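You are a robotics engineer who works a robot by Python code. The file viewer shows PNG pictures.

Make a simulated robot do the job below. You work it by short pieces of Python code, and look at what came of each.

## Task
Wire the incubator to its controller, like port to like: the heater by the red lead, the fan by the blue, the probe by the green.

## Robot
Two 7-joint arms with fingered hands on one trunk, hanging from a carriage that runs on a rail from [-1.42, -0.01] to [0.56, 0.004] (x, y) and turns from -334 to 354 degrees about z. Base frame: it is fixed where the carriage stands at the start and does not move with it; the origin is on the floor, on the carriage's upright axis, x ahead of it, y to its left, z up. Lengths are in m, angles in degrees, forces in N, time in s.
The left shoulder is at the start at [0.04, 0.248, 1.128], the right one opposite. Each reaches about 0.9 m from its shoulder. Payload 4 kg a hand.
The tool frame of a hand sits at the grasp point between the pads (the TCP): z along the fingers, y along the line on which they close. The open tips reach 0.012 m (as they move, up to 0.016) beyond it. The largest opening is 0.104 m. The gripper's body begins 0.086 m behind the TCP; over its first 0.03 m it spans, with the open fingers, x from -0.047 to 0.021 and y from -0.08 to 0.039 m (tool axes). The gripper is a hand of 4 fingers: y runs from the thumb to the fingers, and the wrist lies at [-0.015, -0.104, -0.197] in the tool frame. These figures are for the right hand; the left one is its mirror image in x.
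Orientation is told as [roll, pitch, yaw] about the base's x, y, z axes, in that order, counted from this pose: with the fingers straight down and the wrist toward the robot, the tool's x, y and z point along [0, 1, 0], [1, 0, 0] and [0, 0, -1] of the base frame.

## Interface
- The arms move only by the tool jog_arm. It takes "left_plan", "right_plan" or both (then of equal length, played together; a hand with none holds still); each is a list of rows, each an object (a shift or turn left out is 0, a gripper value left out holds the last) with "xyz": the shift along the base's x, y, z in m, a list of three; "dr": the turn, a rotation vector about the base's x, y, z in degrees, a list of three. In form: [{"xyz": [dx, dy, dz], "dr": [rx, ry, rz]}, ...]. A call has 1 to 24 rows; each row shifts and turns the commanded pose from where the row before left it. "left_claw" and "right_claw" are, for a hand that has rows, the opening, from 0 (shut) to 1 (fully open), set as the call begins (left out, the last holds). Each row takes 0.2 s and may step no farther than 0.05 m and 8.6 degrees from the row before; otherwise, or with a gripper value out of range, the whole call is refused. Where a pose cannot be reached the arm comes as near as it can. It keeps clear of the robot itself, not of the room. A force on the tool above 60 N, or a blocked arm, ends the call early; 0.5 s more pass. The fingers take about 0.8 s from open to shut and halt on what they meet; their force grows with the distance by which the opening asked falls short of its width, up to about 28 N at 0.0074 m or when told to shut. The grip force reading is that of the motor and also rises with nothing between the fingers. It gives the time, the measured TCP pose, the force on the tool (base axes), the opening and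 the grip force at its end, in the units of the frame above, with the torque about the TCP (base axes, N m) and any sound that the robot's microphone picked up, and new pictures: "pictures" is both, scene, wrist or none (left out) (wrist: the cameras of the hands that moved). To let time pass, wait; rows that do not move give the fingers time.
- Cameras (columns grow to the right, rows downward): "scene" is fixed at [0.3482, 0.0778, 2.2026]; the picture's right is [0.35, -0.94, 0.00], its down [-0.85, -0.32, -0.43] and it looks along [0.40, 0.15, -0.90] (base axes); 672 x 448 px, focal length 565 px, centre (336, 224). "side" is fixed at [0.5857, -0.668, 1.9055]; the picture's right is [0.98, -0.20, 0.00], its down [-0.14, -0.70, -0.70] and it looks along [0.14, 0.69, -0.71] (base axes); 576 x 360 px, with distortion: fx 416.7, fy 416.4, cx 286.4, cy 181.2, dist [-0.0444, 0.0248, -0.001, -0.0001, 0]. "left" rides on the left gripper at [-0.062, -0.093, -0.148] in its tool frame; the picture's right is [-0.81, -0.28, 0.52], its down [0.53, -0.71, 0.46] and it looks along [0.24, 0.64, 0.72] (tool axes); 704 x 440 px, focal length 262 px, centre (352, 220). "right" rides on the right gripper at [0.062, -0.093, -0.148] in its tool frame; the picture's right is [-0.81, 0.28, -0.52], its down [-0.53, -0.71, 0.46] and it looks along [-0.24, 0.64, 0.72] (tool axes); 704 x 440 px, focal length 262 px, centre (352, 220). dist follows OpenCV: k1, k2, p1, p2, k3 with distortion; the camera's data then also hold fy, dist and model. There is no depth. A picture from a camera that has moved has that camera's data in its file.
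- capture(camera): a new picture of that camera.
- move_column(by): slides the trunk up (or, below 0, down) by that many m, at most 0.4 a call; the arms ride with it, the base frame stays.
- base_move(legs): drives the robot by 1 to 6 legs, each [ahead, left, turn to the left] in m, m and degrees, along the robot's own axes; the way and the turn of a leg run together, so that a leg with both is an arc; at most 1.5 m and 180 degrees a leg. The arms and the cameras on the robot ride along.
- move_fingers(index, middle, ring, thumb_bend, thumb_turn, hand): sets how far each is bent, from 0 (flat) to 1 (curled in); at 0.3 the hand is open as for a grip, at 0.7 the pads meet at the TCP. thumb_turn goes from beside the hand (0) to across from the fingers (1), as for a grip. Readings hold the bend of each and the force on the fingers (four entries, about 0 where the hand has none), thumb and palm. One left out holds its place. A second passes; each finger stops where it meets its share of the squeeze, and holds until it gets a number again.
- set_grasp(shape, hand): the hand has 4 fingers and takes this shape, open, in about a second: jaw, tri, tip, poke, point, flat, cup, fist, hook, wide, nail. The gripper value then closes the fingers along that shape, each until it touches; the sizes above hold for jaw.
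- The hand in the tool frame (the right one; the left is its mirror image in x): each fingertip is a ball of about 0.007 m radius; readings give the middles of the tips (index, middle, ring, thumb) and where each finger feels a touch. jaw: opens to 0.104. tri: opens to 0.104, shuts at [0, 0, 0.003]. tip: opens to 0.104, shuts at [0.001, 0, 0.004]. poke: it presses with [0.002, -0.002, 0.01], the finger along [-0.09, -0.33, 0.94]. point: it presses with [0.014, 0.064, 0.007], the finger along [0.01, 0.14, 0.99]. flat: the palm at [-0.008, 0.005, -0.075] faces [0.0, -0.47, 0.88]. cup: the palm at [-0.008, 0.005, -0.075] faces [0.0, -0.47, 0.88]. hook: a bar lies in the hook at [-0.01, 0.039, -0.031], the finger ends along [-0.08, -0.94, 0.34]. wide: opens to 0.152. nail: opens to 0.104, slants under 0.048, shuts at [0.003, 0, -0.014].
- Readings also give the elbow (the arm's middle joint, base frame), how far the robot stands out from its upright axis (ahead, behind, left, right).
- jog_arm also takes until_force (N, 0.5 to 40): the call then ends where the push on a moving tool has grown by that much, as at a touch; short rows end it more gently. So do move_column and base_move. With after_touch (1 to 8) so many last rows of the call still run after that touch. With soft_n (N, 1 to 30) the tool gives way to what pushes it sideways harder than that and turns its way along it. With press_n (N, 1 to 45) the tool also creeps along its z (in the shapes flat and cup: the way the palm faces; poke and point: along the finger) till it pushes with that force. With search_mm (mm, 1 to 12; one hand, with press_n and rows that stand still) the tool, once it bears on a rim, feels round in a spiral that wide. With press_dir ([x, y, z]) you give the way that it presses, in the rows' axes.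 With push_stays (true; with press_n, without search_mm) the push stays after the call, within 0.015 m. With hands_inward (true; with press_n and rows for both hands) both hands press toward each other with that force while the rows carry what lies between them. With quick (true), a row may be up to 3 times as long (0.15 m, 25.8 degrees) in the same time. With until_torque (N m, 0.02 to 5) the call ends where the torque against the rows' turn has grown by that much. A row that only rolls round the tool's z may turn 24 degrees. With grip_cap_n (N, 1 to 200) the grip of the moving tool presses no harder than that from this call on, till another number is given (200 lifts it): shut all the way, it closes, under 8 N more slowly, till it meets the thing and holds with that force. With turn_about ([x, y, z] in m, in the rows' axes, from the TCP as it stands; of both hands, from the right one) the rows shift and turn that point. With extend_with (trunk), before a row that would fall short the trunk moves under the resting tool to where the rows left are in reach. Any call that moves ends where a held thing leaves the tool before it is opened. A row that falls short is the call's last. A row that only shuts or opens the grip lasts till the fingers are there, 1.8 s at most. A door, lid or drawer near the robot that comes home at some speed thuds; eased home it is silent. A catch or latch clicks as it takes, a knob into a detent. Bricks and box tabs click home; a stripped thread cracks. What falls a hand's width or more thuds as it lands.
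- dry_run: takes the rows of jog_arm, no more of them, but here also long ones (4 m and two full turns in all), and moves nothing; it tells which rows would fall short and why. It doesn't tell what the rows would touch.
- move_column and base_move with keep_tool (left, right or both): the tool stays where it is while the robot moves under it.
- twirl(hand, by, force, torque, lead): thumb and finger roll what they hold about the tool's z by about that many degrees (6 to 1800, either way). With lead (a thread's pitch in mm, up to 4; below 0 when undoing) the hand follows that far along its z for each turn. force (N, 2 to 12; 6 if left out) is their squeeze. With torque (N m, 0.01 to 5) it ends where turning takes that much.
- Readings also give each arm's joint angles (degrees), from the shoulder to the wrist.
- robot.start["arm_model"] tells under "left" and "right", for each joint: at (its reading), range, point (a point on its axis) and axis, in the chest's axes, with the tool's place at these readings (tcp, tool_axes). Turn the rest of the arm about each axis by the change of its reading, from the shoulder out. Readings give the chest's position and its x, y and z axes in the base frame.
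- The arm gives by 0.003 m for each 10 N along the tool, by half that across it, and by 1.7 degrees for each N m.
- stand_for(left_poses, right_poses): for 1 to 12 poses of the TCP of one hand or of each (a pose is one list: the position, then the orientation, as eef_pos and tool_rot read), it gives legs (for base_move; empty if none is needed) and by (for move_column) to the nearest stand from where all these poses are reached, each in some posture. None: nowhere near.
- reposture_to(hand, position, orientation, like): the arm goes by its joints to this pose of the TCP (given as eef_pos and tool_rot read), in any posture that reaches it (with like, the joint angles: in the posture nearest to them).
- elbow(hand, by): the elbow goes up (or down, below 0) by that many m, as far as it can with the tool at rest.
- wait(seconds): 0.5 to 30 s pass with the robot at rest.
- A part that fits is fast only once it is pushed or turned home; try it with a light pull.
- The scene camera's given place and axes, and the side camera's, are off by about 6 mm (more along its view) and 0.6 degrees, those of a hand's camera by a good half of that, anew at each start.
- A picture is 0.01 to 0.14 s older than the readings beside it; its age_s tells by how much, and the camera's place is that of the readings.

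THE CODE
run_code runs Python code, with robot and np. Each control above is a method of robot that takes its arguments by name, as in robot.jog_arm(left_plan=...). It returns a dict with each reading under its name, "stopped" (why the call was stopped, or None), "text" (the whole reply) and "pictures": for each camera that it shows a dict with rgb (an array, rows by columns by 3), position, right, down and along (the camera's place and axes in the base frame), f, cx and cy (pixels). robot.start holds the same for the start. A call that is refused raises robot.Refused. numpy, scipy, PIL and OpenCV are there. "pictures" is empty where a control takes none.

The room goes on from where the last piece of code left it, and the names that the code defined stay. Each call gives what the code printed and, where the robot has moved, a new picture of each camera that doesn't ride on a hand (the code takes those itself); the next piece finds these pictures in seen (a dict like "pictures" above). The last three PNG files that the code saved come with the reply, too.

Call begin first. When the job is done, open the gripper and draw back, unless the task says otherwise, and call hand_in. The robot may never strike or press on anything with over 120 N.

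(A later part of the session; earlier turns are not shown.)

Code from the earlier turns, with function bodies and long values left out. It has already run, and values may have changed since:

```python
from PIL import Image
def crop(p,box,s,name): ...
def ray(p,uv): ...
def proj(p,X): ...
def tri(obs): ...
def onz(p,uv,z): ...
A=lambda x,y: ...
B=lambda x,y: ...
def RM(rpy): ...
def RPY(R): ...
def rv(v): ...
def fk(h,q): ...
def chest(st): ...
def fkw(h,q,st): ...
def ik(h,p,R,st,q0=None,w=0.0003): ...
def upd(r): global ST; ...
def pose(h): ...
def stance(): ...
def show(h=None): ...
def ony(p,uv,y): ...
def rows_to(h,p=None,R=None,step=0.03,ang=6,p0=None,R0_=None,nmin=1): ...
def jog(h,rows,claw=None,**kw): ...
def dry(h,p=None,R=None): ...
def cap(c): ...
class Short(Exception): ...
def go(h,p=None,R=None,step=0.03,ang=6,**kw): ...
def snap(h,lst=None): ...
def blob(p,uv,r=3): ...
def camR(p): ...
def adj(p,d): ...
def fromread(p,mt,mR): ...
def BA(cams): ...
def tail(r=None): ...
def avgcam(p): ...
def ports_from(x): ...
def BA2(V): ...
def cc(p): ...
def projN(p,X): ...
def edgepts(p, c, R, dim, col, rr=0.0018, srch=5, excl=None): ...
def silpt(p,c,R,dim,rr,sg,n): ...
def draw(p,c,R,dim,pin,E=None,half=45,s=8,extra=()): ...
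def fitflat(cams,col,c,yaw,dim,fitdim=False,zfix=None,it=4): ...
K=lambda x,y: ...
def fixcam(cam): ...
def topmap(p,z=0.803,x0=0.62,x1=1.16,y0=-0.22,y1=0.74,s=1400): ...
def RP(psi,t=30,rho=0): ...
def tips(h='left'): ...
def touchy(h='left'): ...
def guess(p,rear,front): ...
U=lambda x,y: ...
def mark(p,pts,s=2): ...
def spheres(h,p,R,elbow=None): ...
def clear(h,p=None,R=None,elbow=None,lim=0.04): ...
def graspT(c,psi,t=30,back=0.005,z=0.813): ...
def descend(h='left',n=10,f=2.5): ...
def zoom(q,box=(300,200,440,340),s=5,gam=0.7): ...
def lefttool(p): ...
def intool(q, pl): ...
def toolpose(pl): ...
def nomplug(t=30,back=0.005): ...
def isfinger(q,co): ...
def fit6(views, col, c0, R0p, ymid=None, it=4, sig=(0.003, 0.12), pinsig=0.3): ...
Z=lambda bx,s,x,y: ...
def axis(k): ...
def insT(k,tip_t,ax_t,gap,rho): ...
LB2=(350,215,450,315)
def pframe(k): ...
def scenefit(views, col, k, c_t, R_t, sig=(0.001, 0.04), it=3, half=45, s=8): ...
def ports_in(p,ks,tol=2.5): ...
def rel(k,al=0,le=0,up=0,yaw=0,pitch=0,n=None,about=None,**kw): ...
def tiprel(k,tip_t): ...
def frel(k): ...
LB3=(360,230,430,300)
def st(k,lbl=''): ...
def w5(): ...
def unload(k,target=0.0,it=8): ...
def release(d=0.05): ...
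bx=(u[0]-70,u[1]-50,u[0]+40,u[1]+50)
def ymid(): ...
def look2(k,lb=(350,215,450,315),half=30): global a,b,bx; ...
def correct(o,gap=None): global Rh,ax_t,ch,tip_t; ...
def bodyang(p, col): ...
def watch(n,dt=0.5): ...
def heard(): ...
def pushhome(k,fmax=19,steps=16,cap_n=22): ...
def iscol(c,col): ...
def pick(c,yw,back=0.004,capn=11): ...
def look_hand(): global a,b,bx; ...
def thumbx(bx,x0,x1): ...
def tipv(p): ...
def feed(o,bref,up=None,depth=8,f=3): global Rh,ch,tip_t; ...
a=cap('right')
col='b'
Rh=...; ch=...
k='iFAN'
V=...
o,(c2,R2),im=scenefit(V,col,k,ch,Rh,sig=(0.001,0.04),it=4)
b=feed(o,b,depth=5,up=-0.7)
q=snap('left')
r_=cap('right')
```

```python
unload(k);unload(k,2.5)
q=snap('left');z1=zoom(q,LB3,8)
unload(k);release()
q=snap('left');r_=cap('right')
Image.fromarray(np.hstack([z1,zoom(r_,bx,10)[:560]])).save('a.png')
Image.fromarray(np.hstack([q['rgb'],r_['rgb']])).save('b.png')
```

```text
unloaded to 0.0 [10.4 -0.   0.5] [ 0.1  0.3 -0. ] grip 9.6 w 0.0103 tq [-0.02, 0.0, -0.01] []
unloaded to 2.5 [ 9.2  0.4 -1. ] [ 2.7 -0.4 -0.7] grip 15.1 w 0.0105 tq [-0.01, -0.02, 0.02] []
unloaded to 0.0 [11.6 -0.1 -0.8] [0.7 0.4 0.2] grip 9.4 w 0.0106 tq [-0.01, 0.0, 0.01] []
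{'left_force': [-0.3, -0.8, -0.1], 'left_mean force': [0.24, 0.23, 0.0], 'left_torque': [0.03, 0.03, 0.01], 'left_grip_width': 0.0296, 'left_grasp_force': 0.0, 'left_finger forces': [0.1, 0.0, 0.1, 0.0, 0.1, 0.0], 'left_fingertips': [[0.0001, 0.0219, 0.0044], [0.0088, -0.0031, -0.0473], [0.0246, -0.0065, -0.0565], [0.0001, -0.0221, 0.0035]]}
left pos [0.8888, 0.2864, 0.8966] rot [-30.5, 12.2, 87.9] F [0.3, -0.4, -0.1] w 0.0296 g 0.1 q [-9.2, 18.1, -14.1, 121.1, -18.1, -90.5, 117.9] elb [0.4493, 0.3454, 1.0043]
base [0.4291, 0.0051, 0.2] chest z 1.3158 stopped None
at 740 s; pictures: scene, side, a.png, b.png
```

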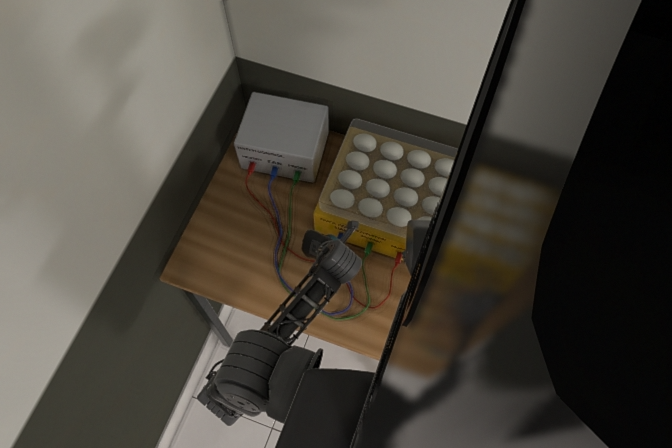

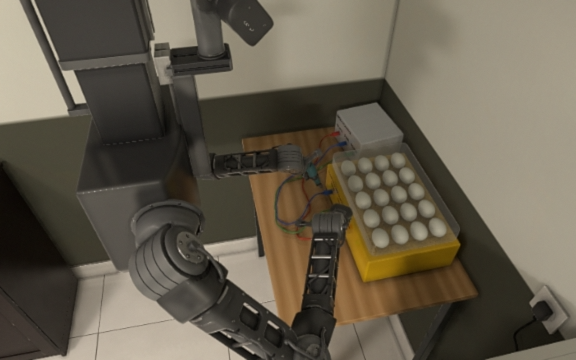

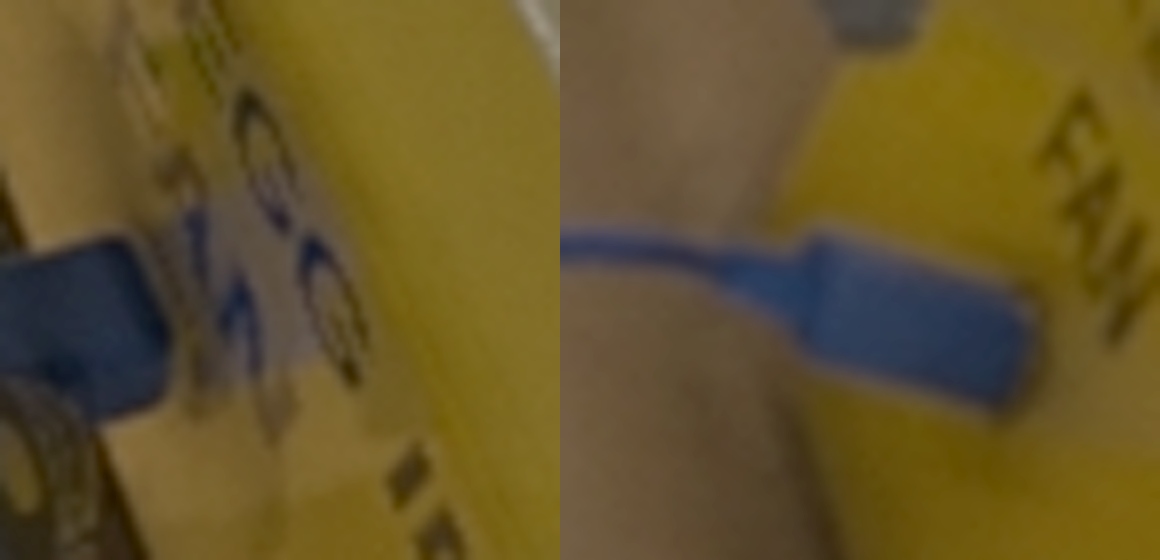

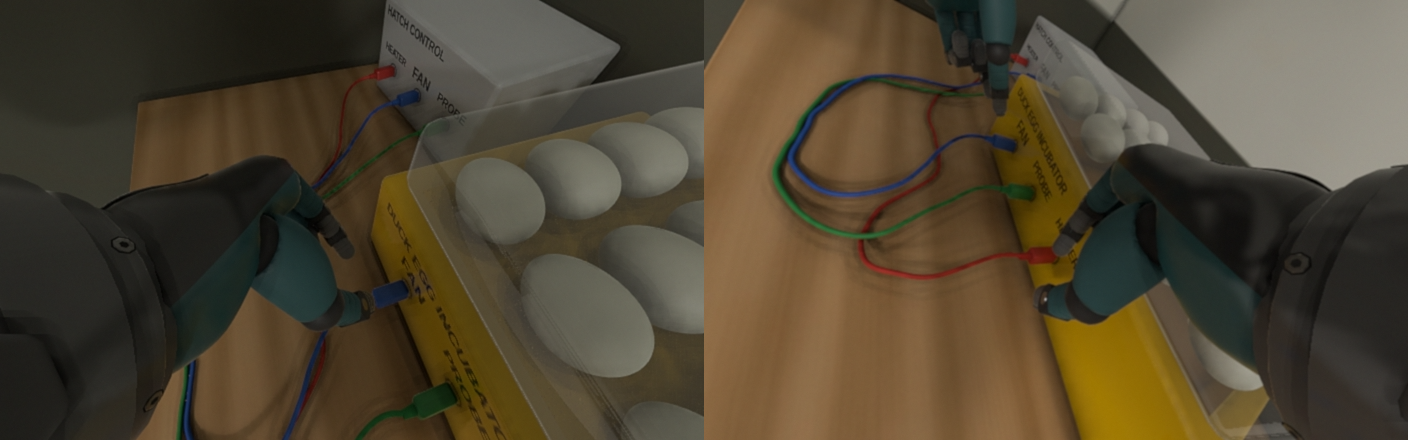

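```python
p,R=pose('left');go('left',np.array([0.865,0.30,0.98]),R,until_force=4);show('left')
p,R=pose('right');go('right',np.array([0.85,0.04,0.97]),R,until_force=4);show('right')
q=snap('left');r_=cap('right')
Image.fromarray(q['rgb']).resize((1408,880),Image.LANCZOS).save('a.png')
Image.fromarray(r_['rgb']).resize((1408,880),Image.LANCZOS).save('b.png')
```

```text
left pos [0.8651, 0.2996, 0.9787] rot [-30.5, 12.2, 87.9] F [-0.9, -0.3, -0.1] w 0.0296 g 0.1 q [-8.4, 19.5, -9.8, 133.9, -14.8, -102.4, 111.6] elb [0.4541, 0.3545, 1.0072]
base [0.4291, 0.0051, 0.2] chest z 1.3165 stopped None
right pos [0.8493, 0.0384, 0.9701] rot [-0.3, -10.2, 54.8] F [0.6, 0.0, -0.5] w 0.0247 g 0.0 q [39.9, 35.3, -68.1, 120.0, 33.6, -54.9, 22.4] elb [0.6578, -0.4122, 1.1071]
base [0.4291, 0.0051, 0.2] chest z 1.3165 stopped None
at 748 s; pictures: scene, side, a.png, b.png
```

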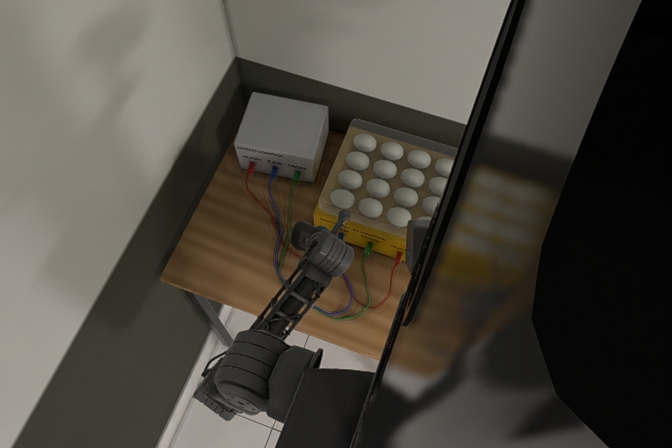

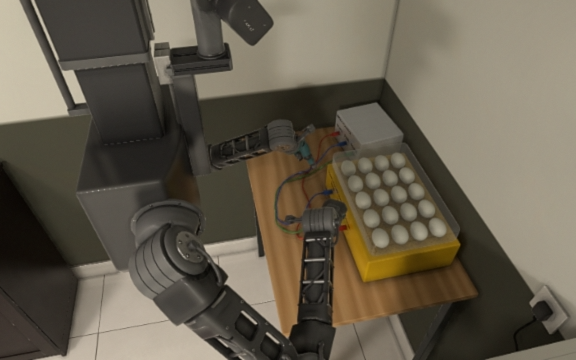

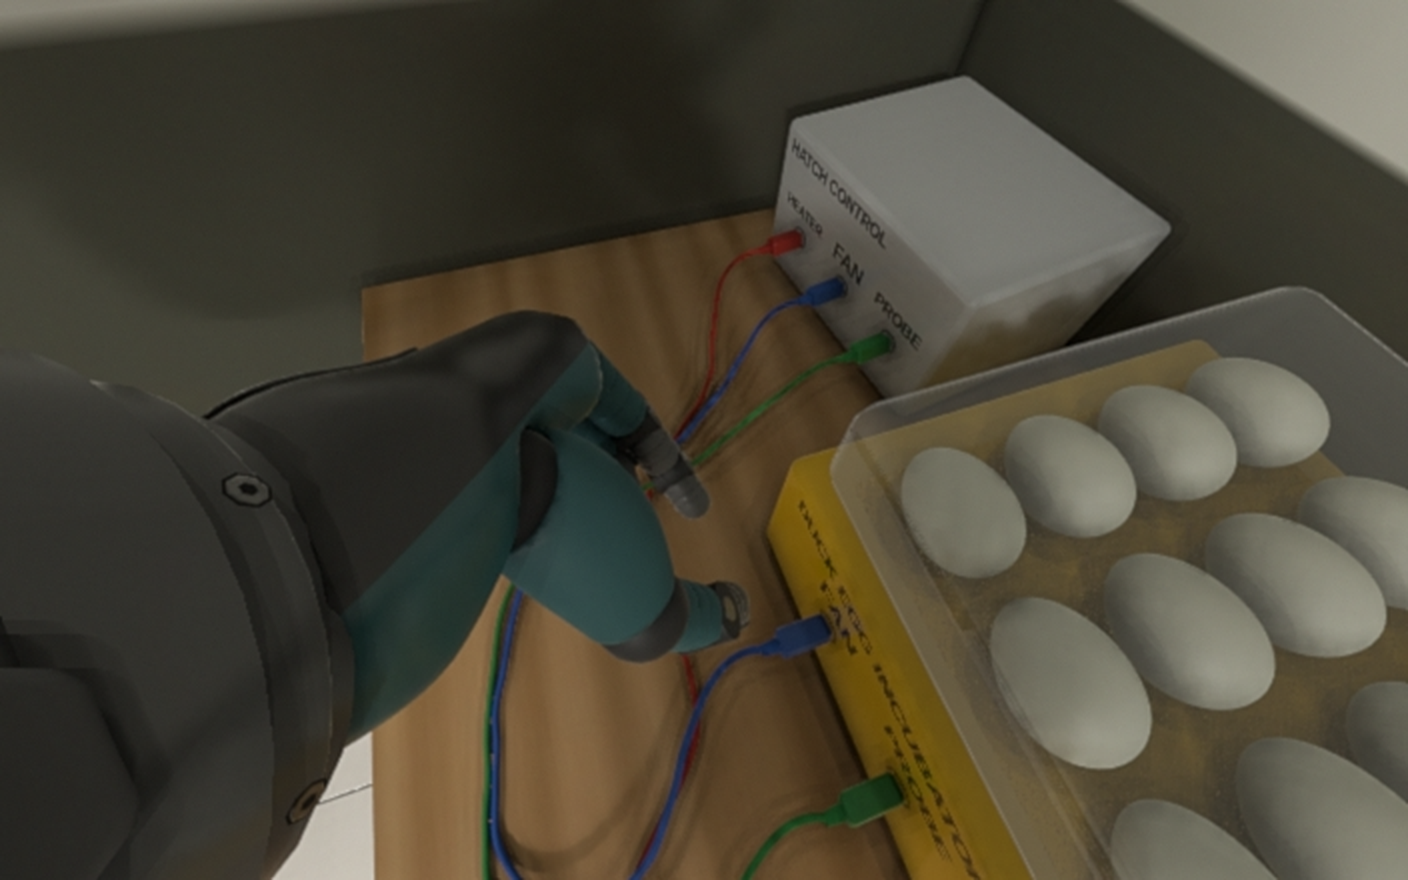

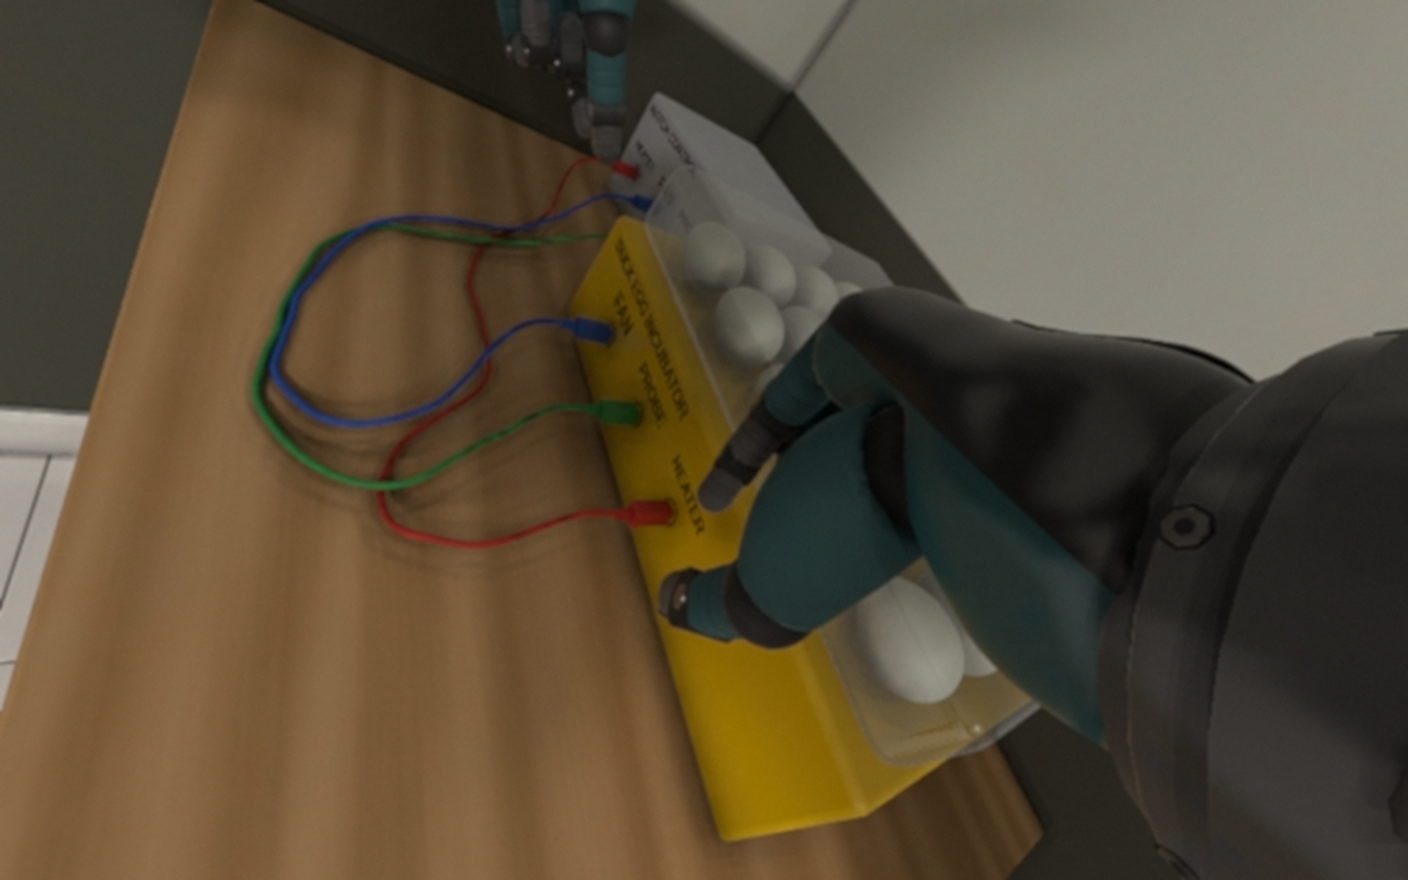

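```python
r=robot.move_column(by=0.07,until_force=5);upd(r);print(r['stopped'])
r=robot.jog_arm(left_plan=[{}]*5,right_plan=[{}]*5,left_claw=1.0,right_claw=1.0);upd(r);print(r['stopped'])
r=robot.base_move(legs=[[-0.28,0,0]]);upd(r);print(r['stopped'])
r=robot.wait(seconds=3);upd(r)
show('left');show('right')
print([l for l in r['text'].splitlines() if 'heard' in l])
s=cap('scene');s0=robot.start['pictures'].get('scene')
Image.fromarray(s['rgb'][60:400,140:500]).resize((1080,1020),Image.LANCZOS).save('a.png')
s2=cap('side')
ims=[s2['rgb'][80:340,220:500]]
p0=robot.start['pictures']
print(p0.keys())
if 'side' in p0: ims=[p0['side']['rgb'][80:340,220:500]]+ims
Image.fromarray(np.hstack(ims)).resize((840*len(ims),780),Image.LANCZOS).save('b.png')
```

```text
None
None
None
left pos [0.5859, 0.2976, 1.0482] rot [-30.6, 12.2, 87.9] F [0.08, 0.09, -0.15] w 0.0975 g 0.2 q [-8.2, 20.3, -10.1, 134.1, -14.2, -102.8, 112.3] elb [0.1763, 0.3582, 1.0781]
base [0.1494, 0.004, -0.1] chest z 1.3845 stopped None
right pos [0.57, 0.0372, 1.0409] rot [-0.3, -10.2, 54.8] F [0.08, 0.09, -0.02] w 0.1 g 0.1 q [40.5, 35.4, -68.5, 120.0, 33.8, -54.9, 22.8] elb [0.3816, -0.414, 1.1755]
base [0.1494, 0.004, -0.1] chest z 1.3845 stopped None
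[]
dict_keys(['scene', 'right', 'left', 'side'])
at 765 s; pictures: scene, side, a.png, b.png
```

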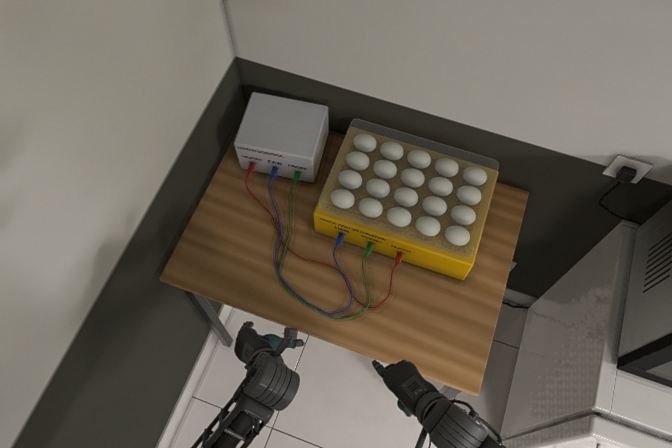

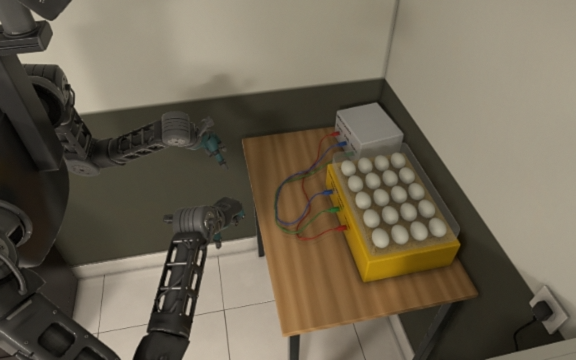

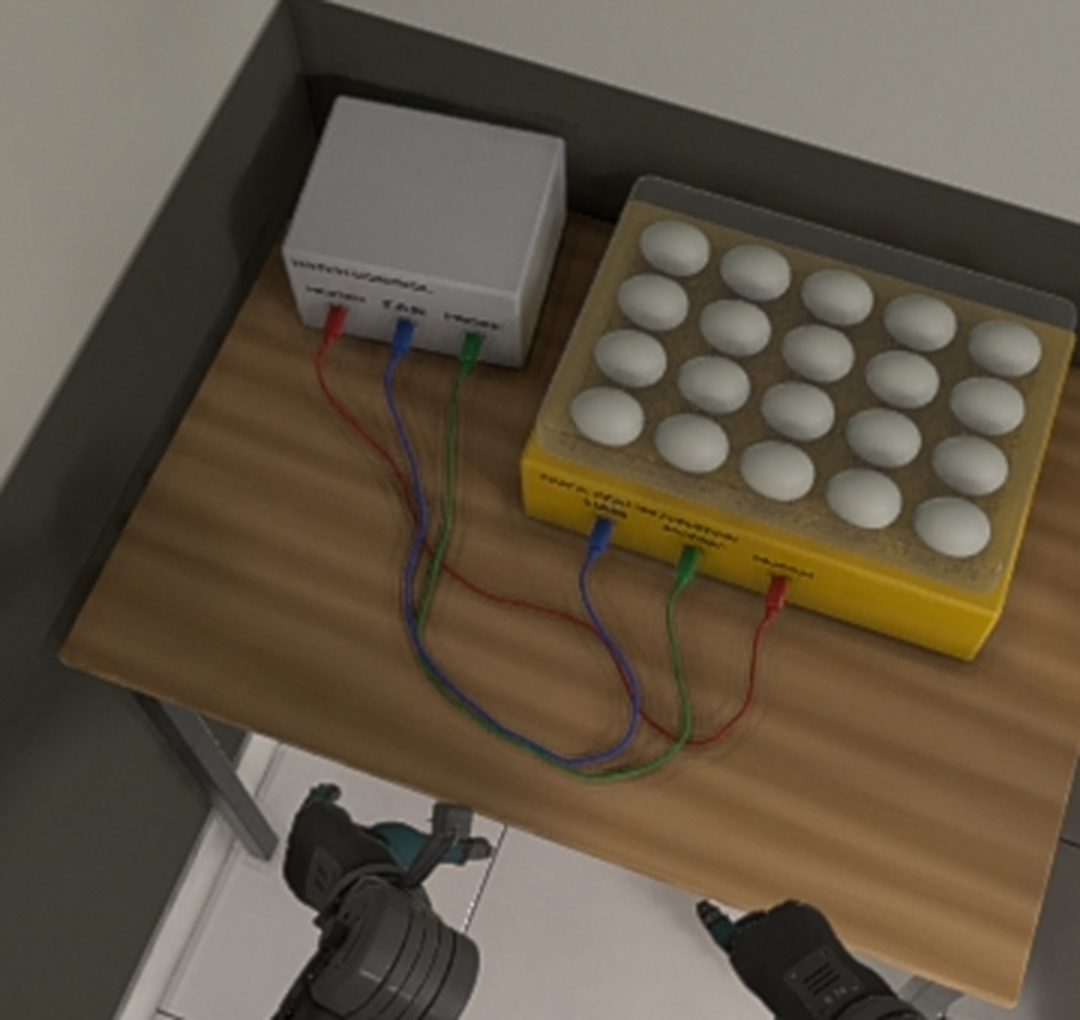

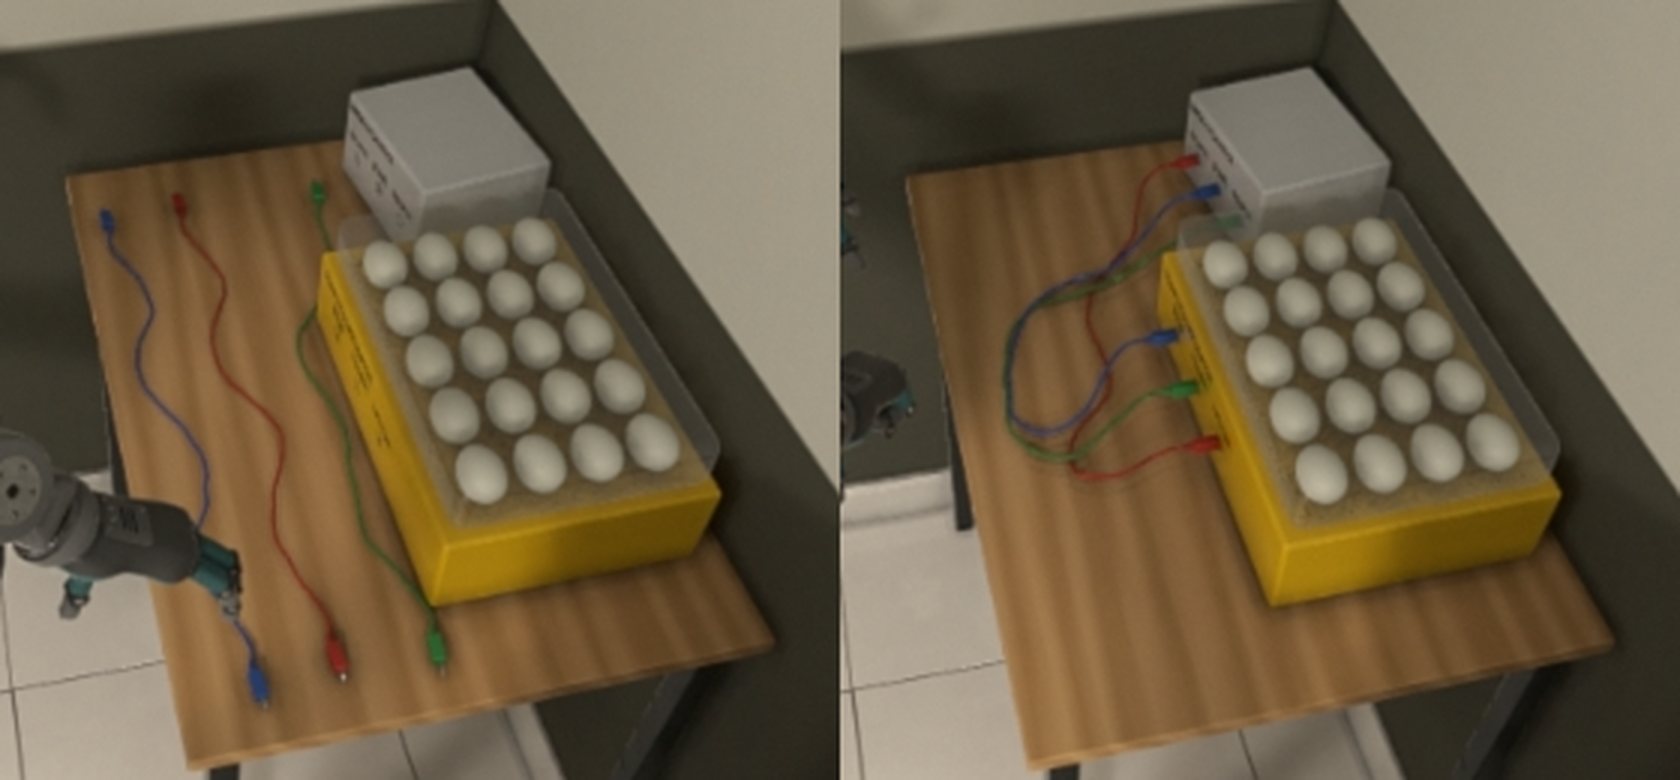

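Request:
hand_in()

```text
Handed in.
```

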